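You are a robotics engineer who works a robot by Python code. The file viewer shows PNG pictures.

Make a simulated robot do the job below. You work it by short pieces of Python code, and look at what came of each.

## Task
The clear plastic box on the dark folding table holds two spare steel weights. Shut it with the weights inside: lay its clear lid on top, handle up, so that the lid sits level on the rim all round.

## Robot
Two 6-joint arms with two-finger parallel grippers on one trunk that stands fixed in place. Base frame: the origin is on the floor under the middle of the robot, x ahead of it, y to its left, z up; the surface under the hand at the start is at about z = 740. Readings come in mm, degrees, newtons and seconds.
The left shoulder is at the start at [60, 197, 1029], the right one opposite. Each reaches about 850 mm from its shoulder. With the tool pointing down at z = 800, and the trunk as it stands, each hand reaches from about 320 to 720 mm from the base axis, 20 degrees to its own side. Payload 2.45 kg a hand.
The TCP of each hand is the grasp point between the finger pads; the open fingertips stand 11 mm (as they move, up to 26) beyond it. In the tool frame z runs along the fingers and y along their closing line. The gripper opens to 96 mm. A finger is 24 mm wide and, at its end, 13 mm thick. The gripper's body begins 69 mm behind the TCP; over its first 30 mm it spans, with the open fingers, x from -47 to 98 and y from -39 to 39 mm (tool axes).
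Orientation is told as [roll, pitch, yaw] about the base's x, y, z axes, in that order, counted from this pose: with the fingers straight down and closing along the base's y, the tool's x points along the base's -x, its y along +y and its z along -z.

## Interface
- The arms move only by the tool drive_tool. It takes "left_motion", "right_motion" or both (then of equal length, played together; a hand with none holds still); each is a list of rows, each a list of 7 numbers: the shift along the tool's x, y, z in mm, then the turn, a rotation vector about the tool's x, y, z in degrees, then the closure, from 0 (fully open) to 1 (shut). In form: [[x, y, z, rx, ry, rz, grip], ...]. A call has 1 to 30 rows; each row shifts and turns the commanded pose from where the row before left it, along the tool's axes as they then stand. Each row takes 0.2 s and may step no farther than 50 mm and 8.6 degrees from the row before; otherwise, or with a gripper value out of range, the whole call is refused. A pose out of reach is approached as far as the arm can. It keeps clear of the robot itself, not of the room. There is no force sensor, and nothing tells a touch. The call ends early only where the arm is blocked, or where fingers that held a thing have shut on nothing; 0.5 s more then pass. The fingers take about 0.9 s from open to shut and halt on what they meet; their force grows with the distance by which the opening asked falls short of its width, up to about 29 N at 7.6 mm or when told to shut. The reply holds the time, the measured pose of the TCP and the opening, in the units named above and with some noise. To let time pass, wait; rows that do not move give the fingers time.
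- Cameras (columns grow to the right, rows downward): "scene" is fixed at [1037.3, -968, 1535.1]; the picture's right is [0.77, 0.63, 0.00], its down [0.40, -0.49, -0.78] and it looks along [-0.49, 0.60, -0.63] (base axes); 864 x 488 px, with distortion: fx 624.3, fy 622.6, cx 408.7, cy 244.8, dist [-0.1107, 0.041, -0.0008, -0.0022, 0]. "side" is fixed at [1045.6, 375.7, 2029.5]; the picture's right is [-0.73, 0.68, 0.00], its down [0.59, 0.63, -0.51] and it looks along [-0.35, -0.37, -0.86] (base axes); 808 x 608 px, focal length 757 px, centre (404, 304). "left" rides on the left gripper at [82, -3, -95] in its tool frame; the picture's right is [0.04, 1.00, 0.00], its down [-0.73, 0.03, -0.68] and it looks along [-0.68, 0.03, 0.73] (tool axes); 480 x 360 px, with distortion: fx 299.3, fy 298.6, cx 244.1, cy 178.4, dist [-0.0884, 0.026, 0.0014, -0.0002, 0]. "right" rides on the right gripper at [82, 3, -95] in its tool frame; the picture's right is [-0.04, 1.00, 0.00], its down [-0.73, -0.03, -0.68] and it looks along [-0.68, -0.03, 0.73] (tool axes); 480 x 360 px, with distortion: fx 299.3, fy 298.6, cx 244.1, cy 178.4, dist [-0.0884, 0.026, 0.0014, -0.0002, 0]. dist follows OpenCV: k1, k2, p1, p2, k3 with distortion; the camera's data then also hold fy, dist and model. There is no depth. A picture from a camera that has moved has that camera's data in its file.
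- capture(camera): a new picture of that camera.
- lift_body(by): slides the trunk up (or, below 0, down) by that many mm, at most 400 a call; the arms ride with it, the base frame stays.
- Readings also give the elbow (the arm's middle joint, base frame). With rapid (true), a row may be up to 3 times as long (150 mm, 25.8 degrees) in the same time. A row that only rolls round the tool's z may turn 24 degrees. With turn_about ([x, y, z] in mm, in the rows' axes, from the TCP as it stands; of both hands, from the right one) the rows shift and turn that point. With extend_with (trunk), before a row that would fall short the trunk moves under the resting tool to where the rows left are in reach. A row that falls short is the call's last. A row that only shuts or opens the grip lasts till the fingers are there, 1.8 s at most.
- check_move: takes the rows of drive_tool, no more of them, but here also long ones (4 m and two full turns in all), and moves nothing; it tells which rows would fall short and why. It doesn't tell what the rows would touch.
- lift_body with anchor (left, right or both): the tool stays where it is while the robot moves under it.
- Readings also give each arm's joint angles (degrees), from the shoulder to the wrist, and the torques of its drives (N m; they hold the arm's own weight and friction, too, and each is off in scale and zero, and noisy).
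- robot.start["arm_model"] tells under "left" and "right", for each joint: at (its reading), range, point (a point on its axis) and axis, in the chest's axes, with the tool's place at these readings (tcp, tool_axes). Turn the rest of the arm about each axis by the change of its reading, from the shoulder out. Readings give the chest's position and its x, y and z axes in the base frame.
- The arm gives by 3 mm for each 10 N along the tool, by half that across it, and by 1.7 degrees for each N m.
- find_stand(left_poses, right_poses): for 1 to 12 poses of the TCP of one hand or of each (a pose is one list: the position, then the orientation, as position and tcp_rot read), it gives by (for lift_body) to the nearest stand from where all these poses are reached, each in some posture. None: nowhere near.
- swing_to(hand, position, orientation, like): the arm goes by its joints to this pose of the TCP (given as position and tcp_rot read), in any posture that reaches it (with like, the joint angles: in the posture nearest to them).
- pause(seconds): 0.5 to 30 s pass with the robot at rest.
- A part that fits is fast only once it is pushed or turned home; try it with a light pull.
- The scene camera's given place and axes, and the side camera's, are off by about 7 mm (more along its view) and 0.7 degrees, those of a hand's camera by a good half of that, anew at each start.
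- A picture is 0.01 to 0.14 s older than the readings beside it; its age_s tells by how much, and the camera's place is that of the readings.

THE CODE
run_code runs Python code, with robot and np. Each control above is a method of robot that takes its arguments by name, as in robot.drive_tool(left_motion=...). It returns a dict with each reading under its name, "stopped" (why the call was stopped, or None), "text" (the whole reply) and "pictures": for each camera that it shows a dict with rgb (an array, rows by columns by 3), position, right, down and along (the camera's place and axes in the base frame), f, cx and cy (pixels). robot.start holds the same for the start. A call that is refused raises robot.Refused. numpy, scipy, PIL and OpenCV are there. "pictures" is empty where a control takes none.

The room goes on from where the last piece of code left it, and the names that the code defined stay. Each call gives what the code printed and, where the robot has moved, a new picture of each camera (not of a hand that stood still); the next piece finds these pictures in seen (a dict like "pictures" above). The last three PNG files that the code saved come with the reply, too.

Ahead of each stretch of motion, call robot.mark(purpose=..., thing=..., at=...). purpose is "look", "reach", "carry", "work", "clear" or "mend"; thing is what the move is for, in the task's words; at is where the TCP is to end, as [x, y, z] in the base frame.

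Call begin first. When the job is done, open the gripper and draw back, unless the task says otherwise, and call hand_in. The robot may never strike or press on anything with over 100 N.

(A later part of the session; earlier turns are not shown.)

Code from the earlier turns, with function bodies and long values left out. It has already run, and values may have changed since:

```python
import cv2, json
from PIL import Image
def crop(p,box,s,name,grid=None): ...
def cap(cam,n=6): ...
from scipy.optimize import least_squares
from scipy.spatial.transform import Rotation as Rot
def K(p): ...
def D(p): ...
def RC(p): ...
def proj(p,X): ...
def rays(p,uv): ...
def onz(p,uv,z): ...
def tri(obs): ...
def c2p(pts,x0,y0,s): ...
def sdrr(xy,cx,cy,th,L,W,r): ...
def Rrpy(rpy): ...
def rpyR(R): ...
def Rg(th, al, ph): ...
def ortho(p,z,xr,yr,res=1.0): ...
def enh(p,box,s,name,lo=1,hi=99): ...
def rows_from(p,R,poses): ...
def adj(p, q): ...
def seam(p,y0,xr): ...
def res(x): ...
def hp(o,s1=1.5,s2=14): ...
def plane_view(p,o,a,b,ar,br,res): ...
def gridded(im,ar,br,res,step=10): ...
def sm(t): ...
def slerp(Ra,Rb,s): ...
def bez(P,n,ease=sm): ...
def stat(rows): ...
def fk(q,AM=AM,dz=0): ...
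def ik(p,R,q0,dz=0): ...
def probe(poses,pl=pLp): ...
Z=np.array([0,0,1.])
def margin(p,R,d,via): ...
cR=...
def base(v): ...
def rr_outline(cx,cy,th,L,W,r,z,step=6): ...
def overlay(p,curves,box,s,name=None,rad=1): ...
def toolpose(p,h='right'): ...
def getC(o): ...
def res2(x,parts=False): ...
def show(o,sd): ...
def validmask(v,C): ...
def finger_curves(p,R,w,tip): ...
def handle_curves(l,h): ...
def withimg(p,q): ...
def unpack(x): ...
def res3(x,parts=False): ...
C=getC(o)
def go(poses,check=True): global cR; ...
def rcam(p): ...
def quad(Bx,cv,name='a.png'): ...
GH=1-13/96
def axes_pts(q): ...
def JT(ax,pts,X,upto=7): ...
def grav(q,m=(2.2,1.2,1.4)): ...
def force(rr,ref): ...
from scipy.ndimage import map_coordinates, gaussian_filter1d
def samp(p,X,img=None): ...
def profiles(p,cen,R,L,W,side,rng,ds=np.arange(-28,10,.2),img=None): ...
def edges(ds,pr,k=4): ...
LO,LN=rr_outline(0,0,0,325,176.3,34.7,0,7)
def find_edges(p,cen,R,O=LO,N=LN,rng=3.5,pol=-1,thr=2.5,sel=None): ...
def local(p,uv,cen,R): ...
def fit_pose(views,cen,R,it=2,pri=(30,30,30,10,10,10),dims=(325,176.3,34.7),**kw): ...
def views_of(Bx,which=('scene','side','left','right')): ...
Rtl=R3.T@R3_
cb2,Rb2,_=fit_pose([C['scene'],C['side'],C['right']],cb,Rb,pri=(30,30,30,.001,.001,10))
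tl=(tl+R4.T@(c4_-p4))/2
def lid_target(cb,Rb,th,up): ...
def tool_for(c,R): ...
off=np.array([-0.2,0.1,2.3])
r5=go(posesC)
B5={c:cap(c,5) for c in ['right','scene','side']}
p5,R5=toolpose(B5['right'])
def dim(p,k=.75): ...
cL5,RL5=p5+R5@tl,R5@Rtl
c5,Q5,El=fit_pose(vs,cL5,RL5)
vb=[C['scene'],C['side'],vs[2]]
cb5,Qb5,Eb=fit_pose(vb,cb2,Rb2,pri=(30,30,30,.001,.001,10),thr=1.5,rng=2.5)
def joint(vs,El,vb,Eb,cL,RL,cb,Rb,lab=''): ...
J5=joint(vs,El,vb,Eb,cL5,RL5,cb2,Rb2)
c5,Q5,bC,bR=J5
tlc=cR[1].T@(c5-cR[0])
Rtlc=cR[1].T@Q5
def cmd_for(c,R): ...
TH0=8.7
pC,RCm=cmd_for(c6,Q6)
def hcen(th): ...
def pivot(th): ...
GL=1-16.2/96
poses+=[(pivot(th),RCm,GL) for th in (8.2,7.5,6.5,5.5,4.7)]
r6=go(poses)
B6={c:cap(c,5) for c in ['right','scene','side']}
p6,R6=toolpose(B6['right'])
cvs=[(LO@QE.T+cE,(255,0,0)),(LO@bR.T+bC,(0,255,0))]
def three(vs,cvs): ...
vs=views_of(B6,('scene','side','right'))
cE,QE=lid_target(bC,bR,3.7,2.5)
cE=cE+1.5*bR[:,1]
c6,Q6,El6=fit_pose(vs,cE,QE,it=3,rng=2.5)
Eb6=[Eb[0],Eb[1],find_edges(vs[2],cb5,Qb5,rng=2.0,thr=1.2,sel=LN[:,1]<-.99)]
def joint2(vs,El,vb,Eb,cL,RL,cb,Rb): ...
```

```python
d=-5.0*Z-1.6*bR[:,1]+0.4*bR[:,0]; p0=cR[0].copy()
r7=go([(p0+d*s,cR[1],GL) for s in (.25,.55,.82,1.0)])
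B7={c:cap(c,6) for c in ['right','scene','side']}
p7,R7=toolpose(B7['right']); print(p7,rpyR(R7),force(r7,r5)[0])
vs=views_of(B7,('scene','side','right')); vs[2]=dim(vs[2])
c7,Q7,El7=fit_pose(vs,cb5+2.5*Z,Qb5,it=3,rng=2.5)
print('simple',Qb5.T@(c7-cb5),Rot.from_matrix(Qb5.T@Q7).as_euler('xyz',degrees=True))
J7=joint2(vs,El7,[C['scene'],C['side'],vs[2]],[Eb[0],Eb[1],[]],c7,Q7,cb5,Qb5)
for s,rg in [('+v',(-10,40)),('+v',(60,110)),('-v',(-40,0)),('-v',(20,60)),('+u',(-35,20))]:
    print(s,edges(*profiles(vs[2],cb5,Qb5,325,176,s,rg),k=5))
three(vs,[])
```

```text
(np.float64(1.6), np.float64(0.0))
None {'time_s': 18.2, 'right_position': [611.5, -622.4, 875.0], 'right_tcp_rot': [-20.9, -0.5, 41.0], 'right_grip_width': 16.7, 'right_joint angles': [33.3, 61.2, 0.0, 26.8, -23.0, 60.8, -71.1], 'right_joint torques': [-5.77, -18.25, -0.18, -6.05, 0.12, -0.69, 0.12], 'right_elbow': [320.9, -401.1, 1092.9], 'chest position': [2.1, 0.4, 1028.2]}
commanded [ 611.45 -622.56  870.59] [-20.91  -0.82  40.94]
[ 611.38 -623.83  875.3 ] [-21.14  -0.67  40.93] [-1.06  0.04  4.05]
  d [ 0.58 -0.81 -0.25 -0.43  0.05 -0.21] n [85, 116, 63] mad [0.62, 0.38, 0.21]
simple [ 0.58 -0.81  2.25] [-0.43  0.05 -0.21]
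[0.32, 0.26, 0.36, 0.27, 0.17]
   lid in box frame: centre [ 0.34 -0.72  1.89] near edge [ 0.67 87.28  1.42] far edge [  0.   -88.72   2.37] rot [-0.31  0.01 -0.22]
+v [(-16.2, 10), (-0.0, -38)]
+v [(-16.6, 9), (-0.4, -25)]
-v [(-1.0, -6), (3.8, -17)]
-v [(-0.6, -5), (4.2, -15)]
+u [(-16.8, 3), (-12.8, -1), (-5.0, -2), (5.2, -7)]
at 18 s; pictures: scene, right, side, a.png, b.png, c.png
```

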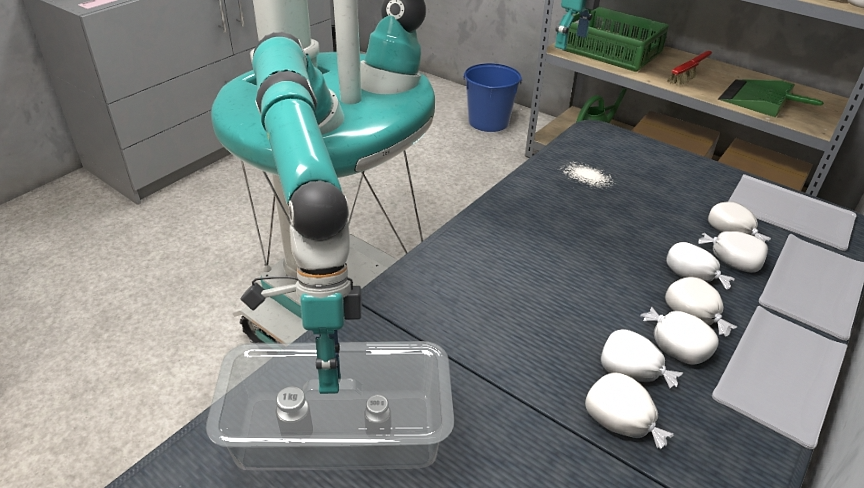

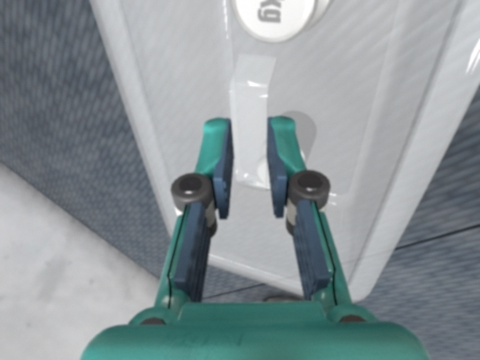

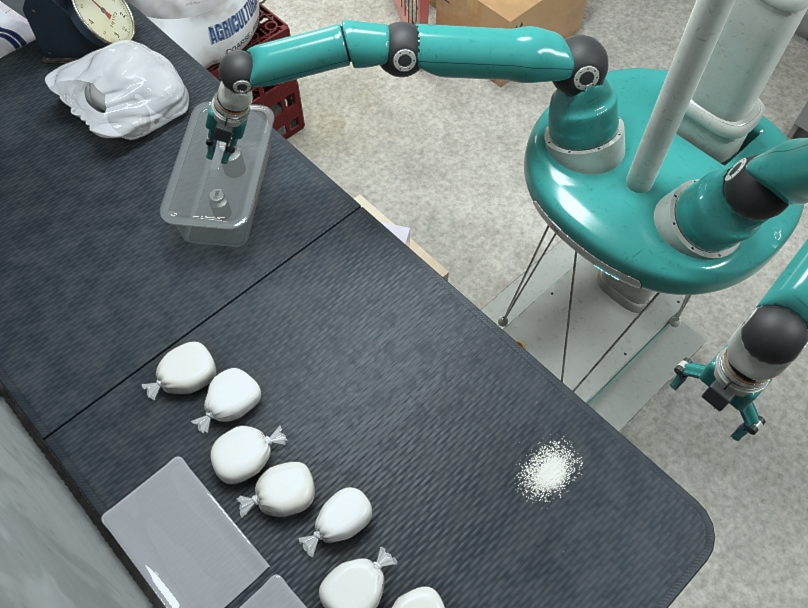

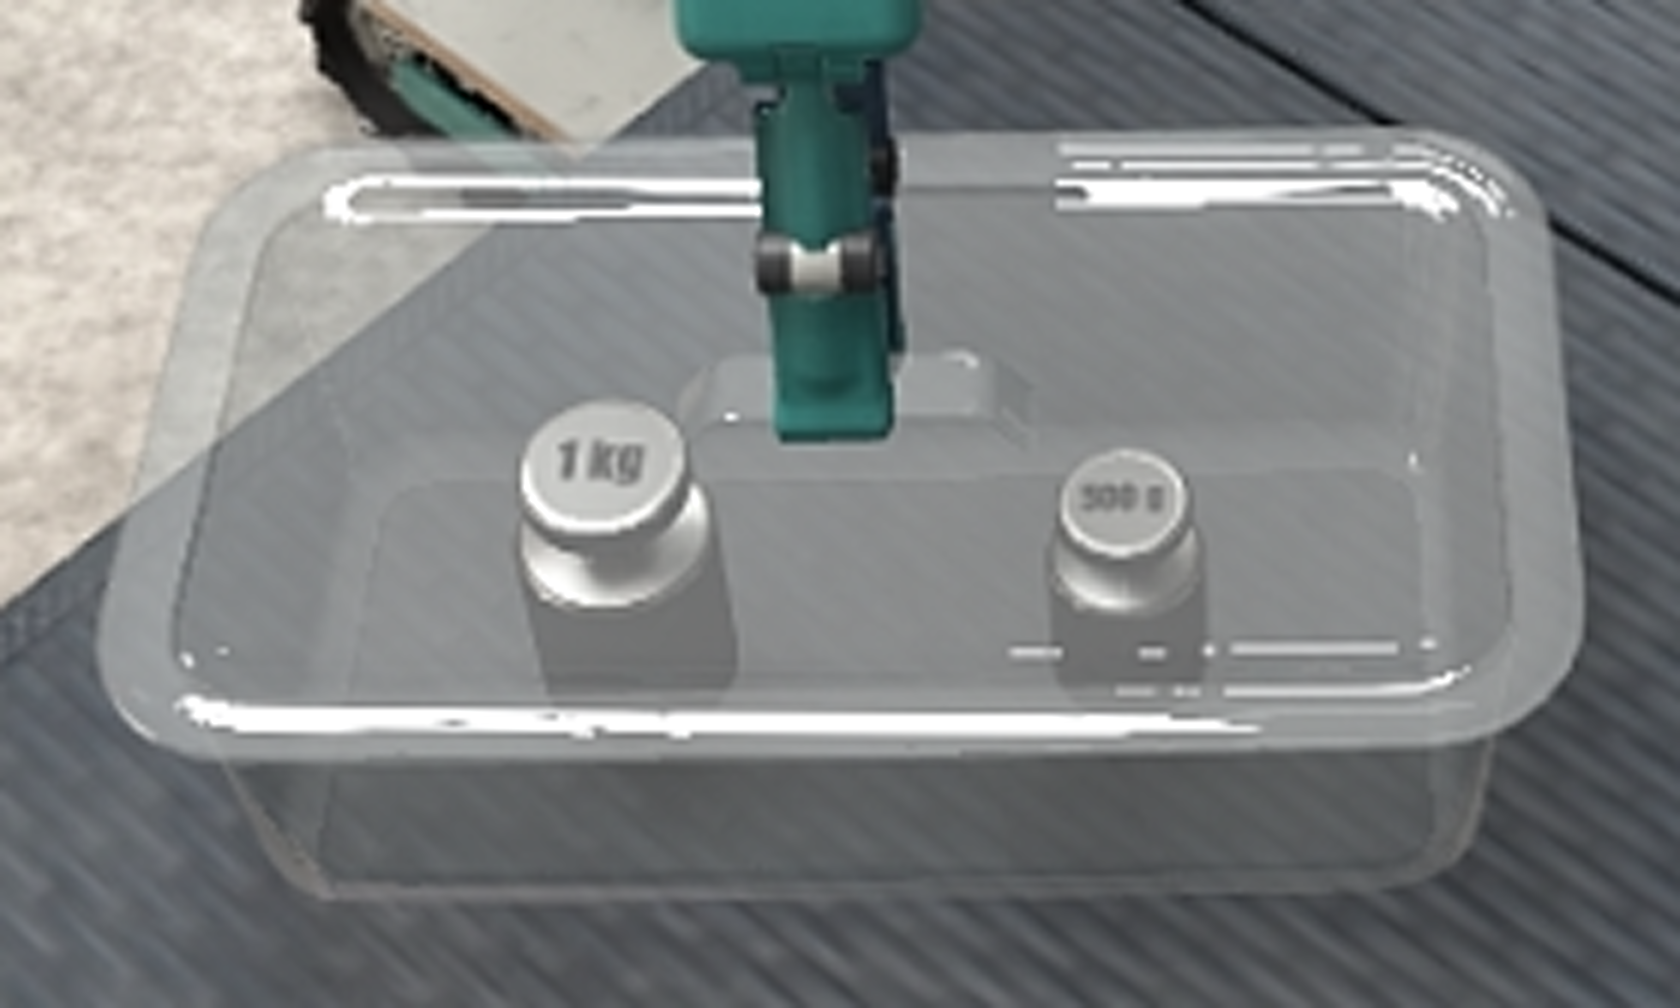

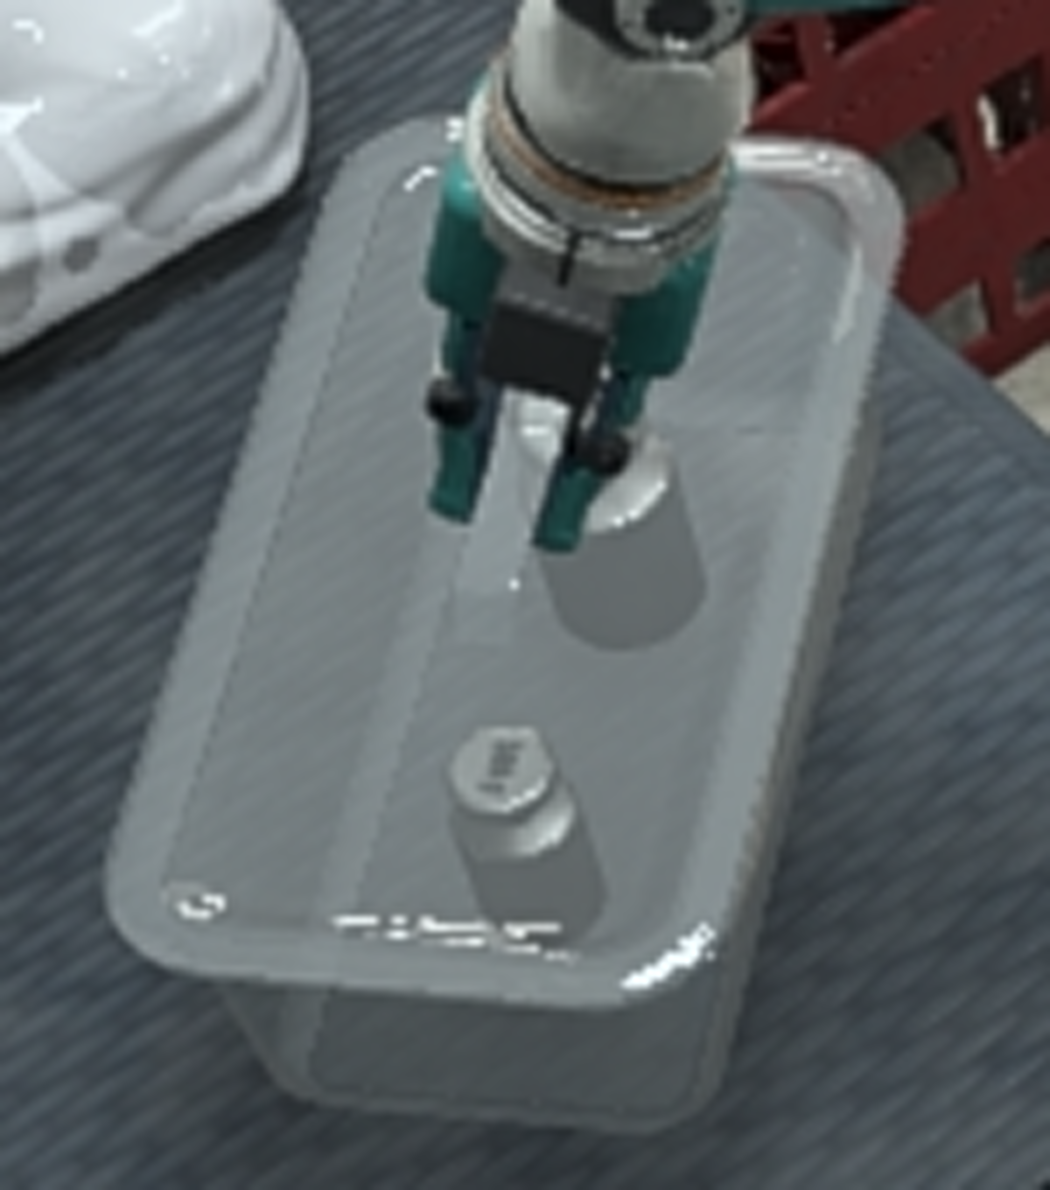

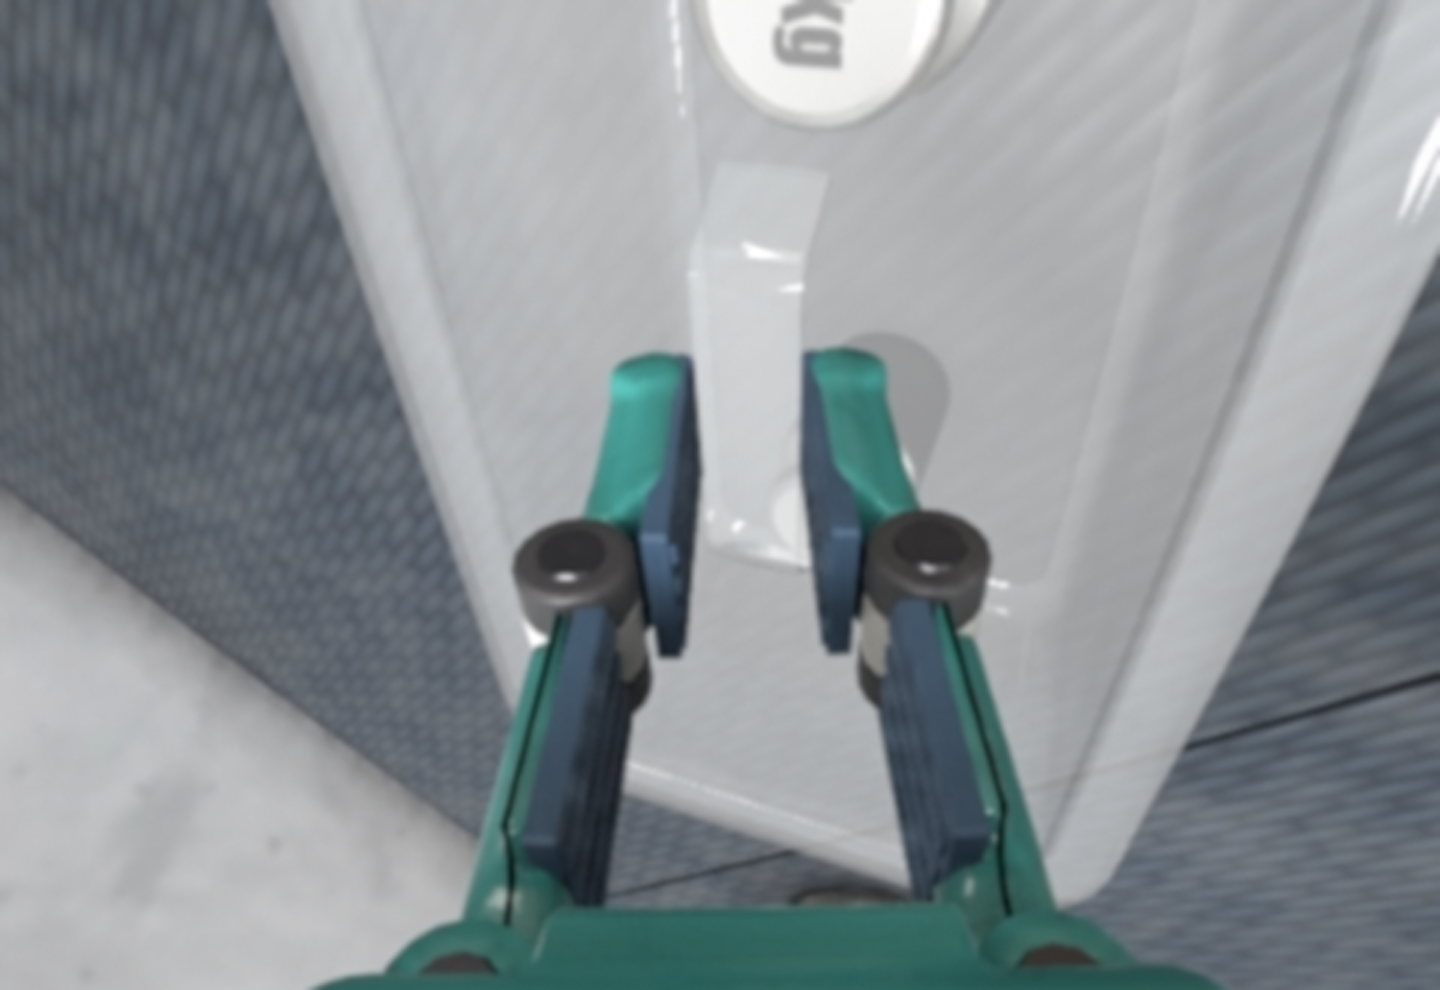

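```python
p0=cR[0].copy();Rc=cR[1].copy(); zt_=Rc[:,2]
pe=p0-135*zt_+np.array([-45,20,0])
robot.mark(purpose='clear',thing='clear lid',at=[float(a) for a in (pe+off).round(1)])
G1=1-23/96
poses=[(p0+2.2*Z,Rc,G1),(p0+3.2*Z,Rc,G1),(p0+3.5*Z-1.5*zt_,Rc,G1)]
ps=poses[-1][0]
Pr,e=bez([ps,ps-70*zt_,pe],9)
gs=[G1,.68,.5,.3,.1,0,0,0,0]
poses+=[(Pr[i],Rc,gs[i]) for i in range(9)]
r8=go(poses)
B8={c:cap(c,8) for c in ['right','scene','side']}
vs=views_of(B8,('scene','side','right')); vs[2]=dim(vs[2],.85)
c8,Q8,El8=fit_pose(vs,cb5+2*Z,Qb5,it=3,rng=2.5)
print('simple',Qb5.T@(c8-cb5),Rot.from_matrix(Qb5.T@Q8).as_euler('xyz',degrees=True))
J8=joint2(vs,El8,[C['scene'],C['side'],vs[2]],[Eb[0],Eb[1],[]],c8,Q8,cb5,Qb5)
three(vs,[])
```

```text
(np.float64(25.9), np.float64(0.0))
None {'time_s': 21.1, 'right_position': [533.3, -566.6, 998.6], 'right_tcp_rot': [-21.0, -0.8, 41.0], 'right_grip_width': 96.0, 'right_joint angles': [29.0, 28.4, 0.0, 69.6, -27.9, 53.5, -61.3], 'right_joint torques': [-4.29, -15.08, -0.04, -7.14, -0.01, -0.43, -0.02], 'right_elbow': [228.0, -382.7, 1260.8], 'chest position': [2.3, 0.3, 1028.1]}
commanded [ 533.52 -567.35  996.69] [-20.91  -0.82  40.94]
  d [ 0.02 -0.04 -0.67 -0.18  0.45  0.14] n [90, 104, 85] mad [0.27, 1.02, 0.71]
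simple [ 0.02 -0.04  1.33] [-0.18  0.45  0.14]
[0.32, 0.23, 0.36, 0.27, 0.31]
   lid in box frame: centre [ 0.27 -0.51  1.74] near edge [ 0.4  87.48  1.22] far edge [  0.14 -88.51   2.27] rot [-0.34  0.08 -0.08]
at 21 s; pictures: scene, right, side, a.png, b.png, c.png
```

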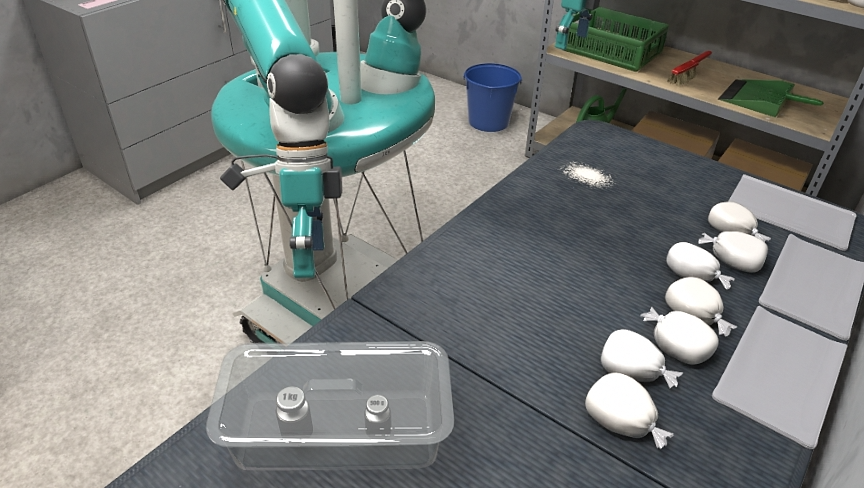

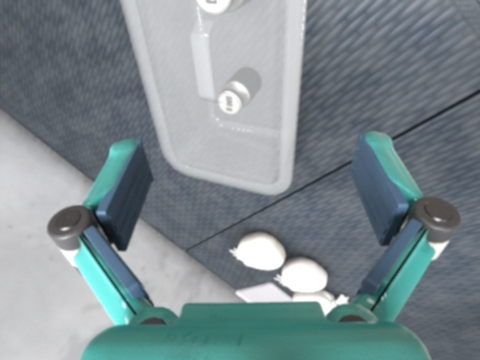

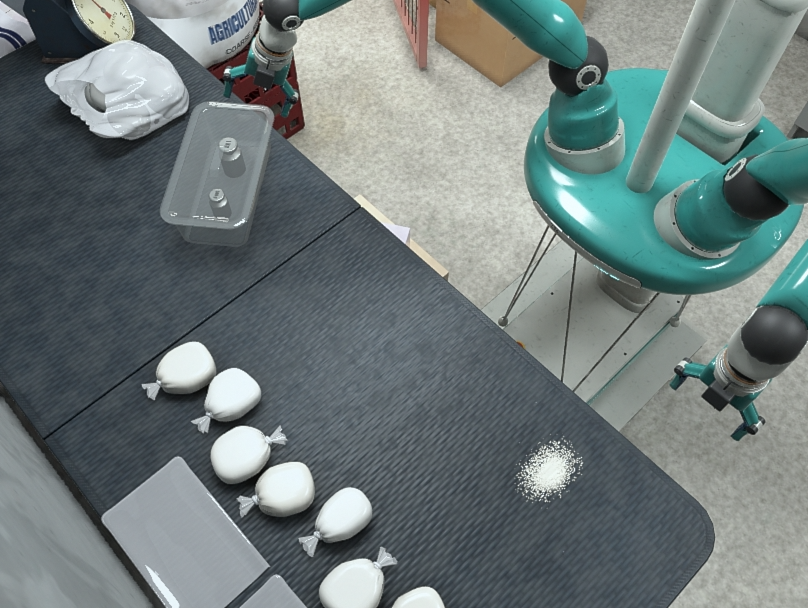

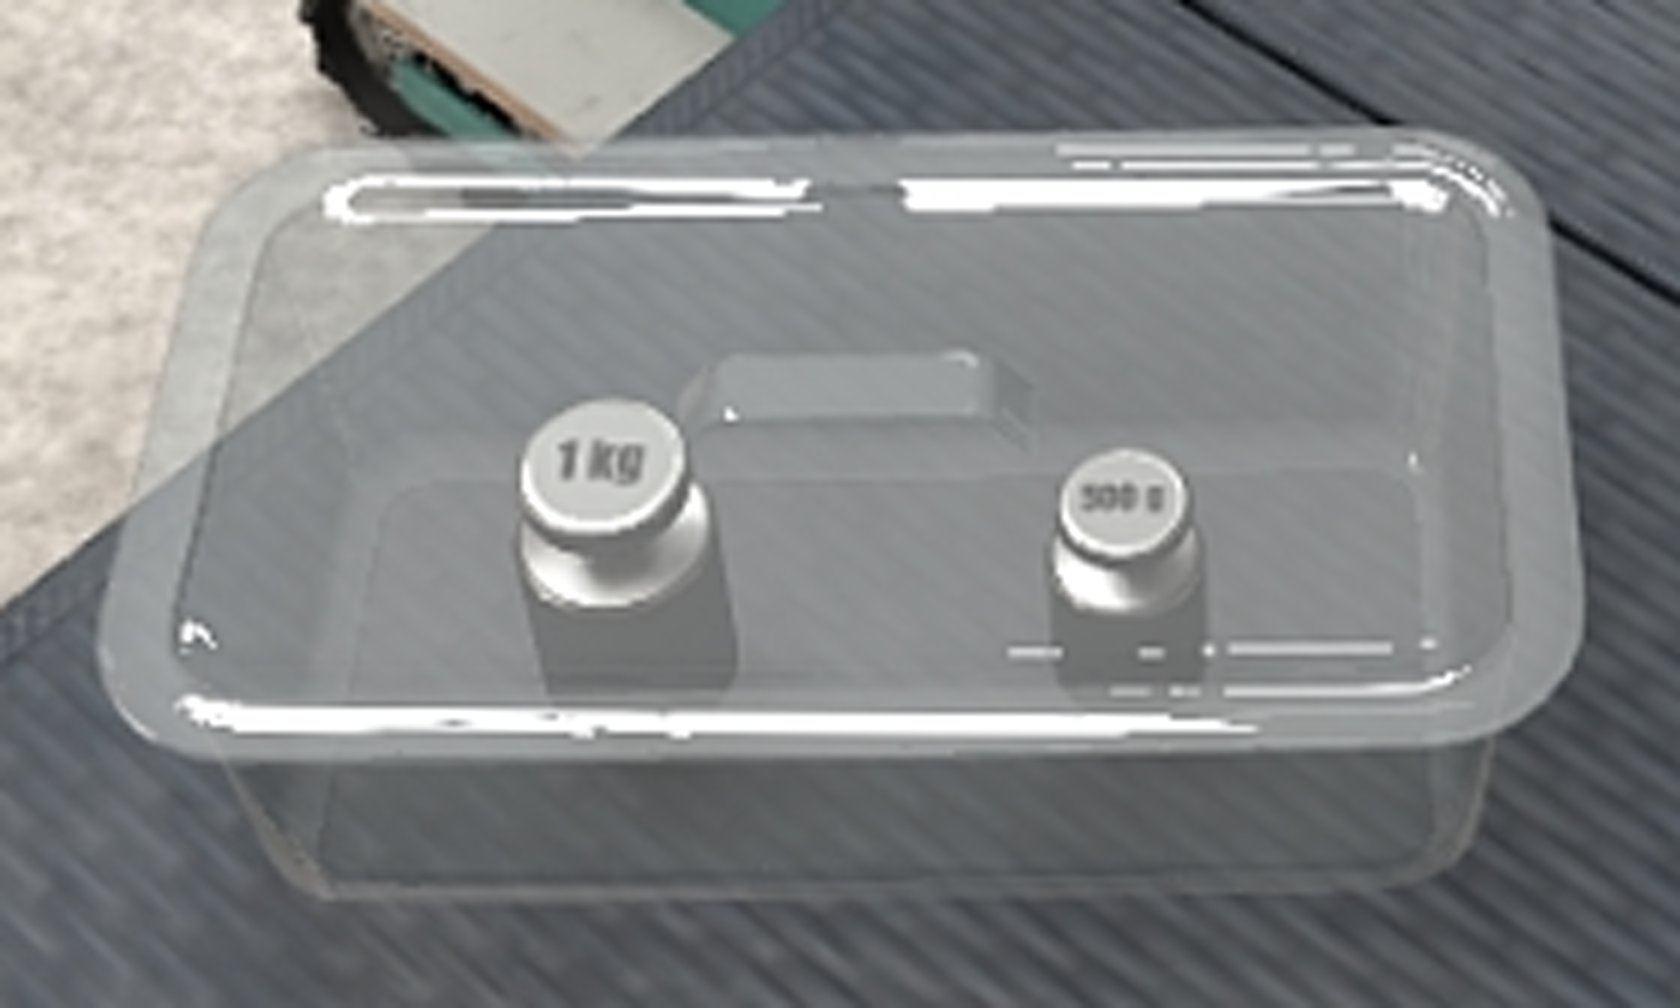

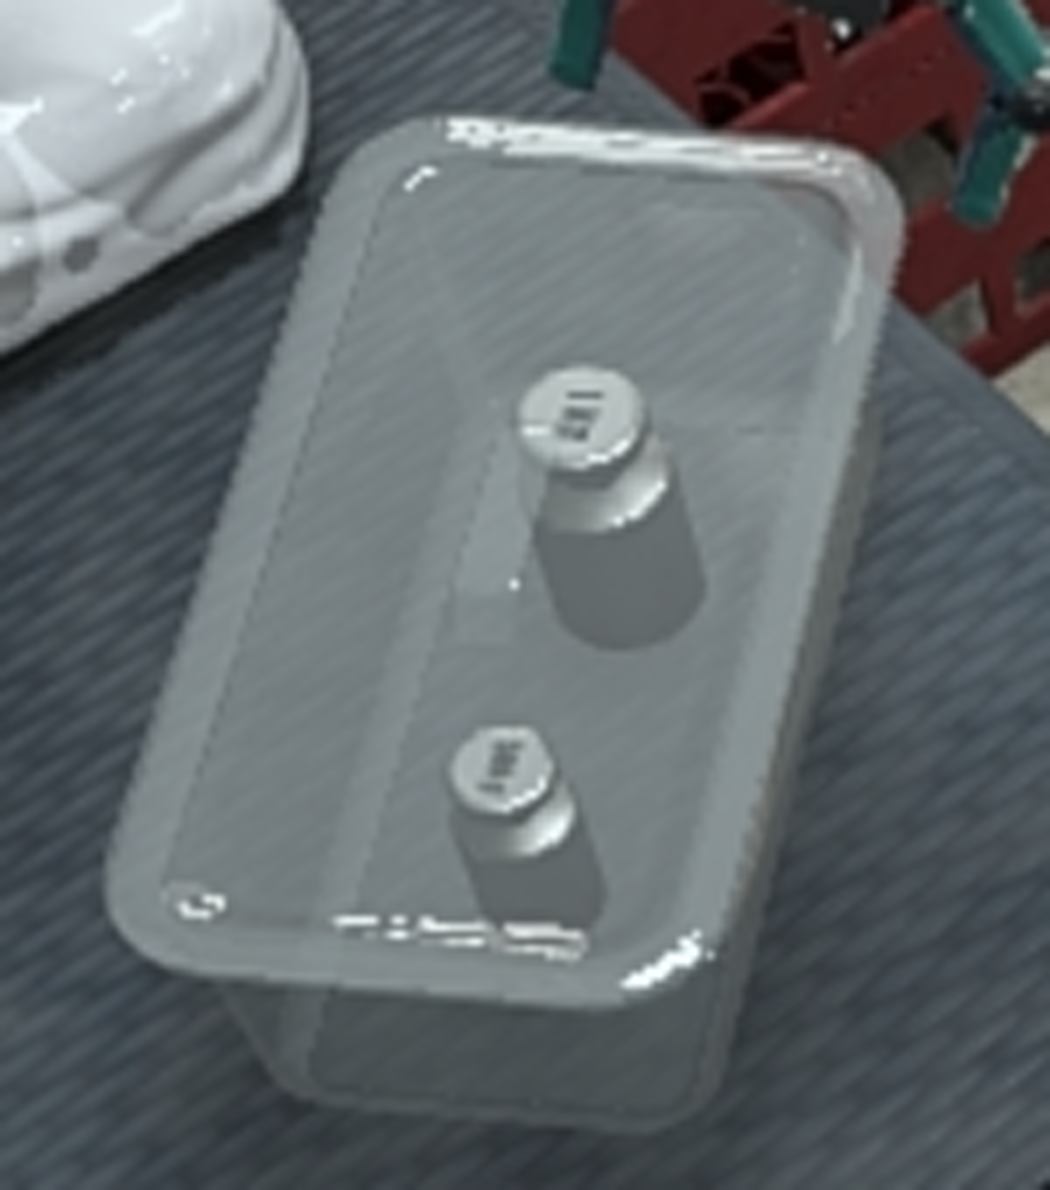

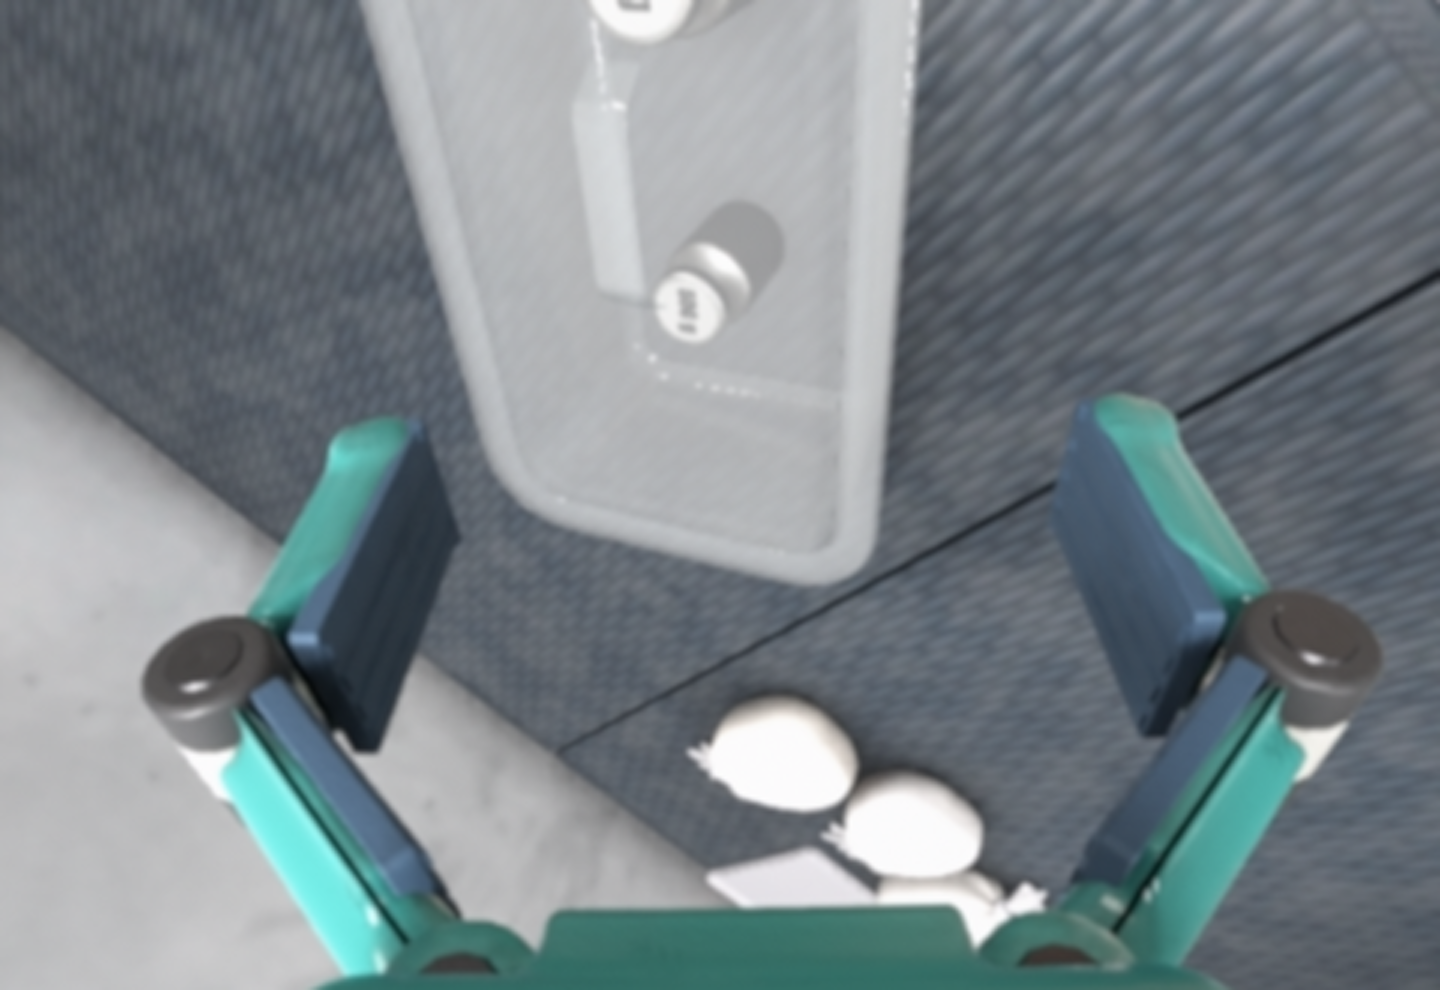

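```python
def outer(p,side,rng,lo=-4,hi=9,ch=0):
    ds,pr=profiles(p,cb5,Qb5,325,176,side,rng,ds=np.arange(-12,16,.1),img=p['rgbf'][...,ch])
    g=-gaussian_filter1d(pr,5,order=1); m=(ds>lo)&(ds<hi); j=np.where(m)[0][g[m].argmax()]
    w=np.clip(g[j-15:j+16]-.6*g[j],0,None); return round(float((w*ds[j-15:j+16]).sum()/w.sum()),2)
v8=views_of(B8,('scene','side','right')); v7=views_of(B7,('scene','side','right'))
for nm,p in [('scene',v8[0]),('side',v8[1]),('r7',v7[2]),('r8',v8[2])]: print(nm,Qb5.T@(p['position']-cb5))
for i,c,s,rgs in [(0,'scene','+v',[(-40,10),(10,60),(60,115)]),(0,'scene','+u',[(-50,-20),(-20,10),(10,40)]),(0,'scene','-u',[(-55,-35)]),(0,'scene','-v',[(-110,-50),(0,50),(70,120)]),(1,'side','-v',[(-120,-40),(-40,40),(40,120)]),(1,'side','+v',[(-60,30),(30,120)]),(1,'side','-u',[(-55,-30),(-30,-5),(-5,20),(30,55)])]:
    print(c,s,[(outer(C[c],s,rg,ch=1),outer(v8[i],s,rg,ch=1),outer(v7[i],s,rg,ch=1)) for rg in rgs])
for nm,p in [('r7',v7[2]),('r8',v8[2])]:
    print(nm,'+u',[outer(p,'+u',rg,0,12) for rg in ([(-52,-35),(-35,-15),(-15,5),(5,20)] if nm=='r7' else [(-52,-30),(-30,-10),(-10,10),(10,30),(30,52)])])
    print(nm,'-v',[outer(p,'-v',rg,0,12) for rg in [(-40,0),(0,40),(40,80),(80,115)]],'+v',[outer(p,'+v',rg) for rg in [(0,40),(40,80),(80,125)]])
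ims=[]
for p in [C['scene'],v8[0],C['side'],v8[1],v7[2],v8[2]]:
    q=dict(p); g=p['rgbf']; lo,hi=(60,190) if p['f']>400 else (90,215); q['rgb']=np.clip((g-lo)/(hi-lo)*255,0,255).astype(np.uint8)
    im=plane_view(q,cb5,Qb5[:,0],Qb5[:,1],(-180,180),(-105,105),.4).copy()
    for X in LO[::2]: cv2.circle(im,(int(round((X[0]+180)/.4)),int(round((X[1]+105)/.4))),1,(255,0,0),-1)
    ims.append(im)
Image.fromarray(np.vstack([np.hstack(ims[i:i+2]) for i in (0,2,4)])).save('a.png')
```

```text
scene [  88.57 -533.4   694.  ]
side [ 978.95  477.94 1188.5 ]
r7 [-90.86  45.13 127.45]
r8 [-113.55  139.64  249.73]
scene +v [(0.67, 1.29, 1.57), (0.22, 1.33, 1.47), (0.22, 1.05, 1.01)]
scene +u [(-0.25, 0.1, 0.1), (-0.39, -0.02, -0.05), (-0.49, -0.03, -0.07)]
scene -u [(0.37, 1.15, 1.17)]
scene -v [(-0.56, -1.39, -1.39), (-0.22, -0.68, -0.64), (-0.27, -0.48, -0.45)]
side -v [(0.71, 2.67, 2.61), (0.67, 2.6, 2.6), (0.43, 2.92, 2.94)]
side +v [(-0.7, -1.22, -1.18), (-0.45, -0.9, -0.87)]
side -u [(-4.44, -0.38, -2.15), (-4.43, -0.9, 9.63), (-4.18, -1.11, 6.67), (-0.19, 0.78, 0.56)]
r7 +u [4.79, 5.07, 5.17, 5.19]
r7 -v [3.74, 4.07, 4.39, 4.63] +v [-0.0, -0.26, -0.58]
r8 +u [-0.0, 0.08, 0.03, 0.37, 0.37]
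r8 -v [0.42, 0.63, 0.87, 1.18] +v [1.67, 1.56, 1.41]
at 21 s; pictures: a.png
```

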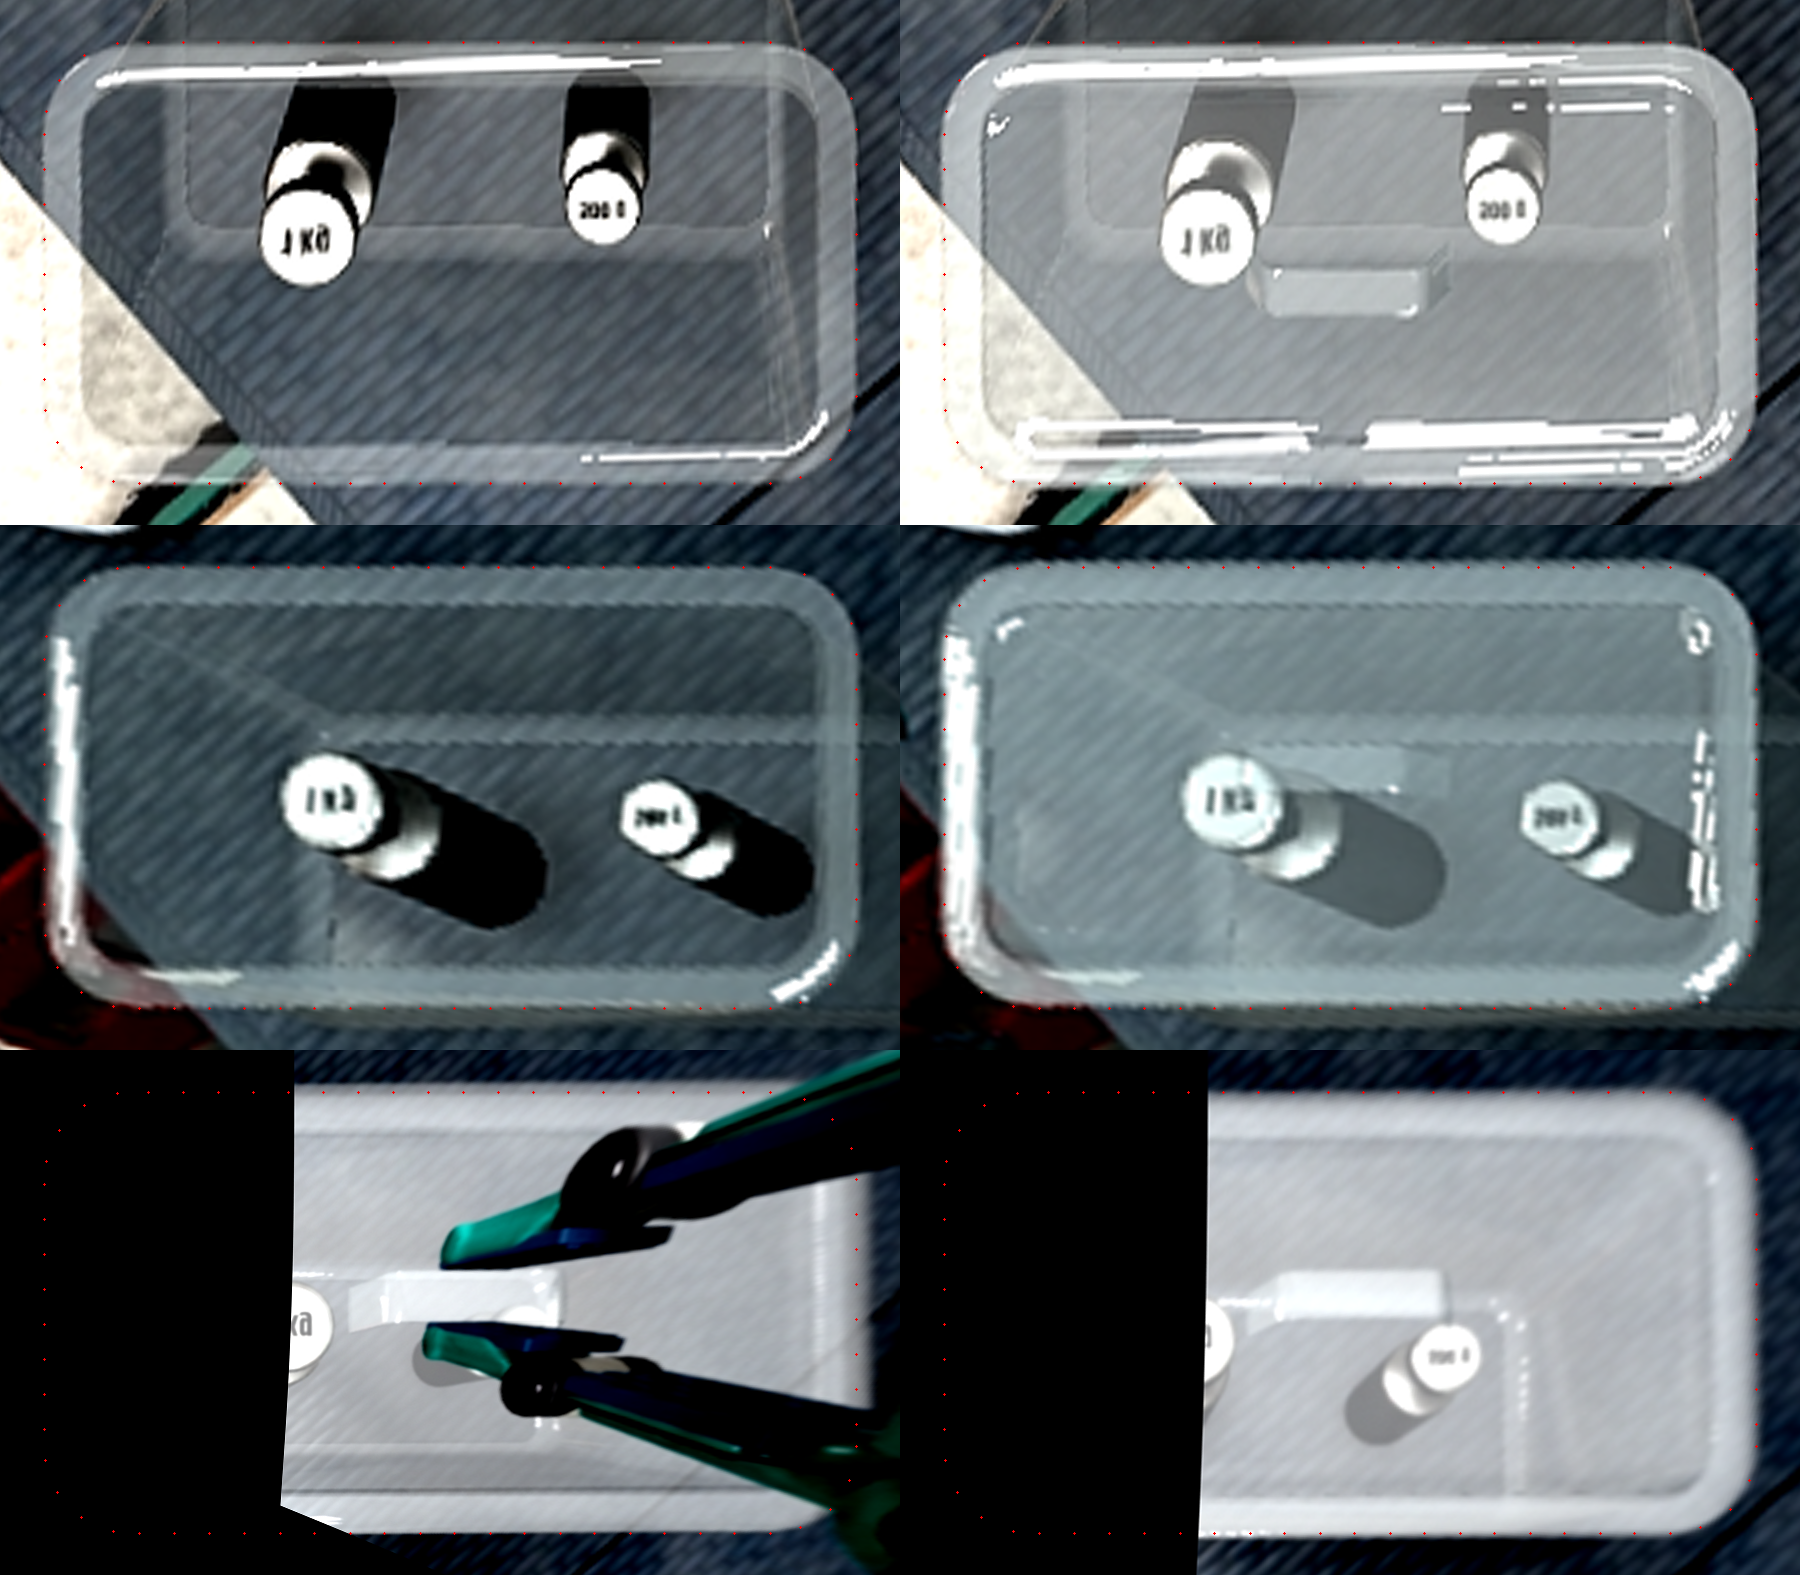

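Request:
hand_in()

```text
Handed in.
```

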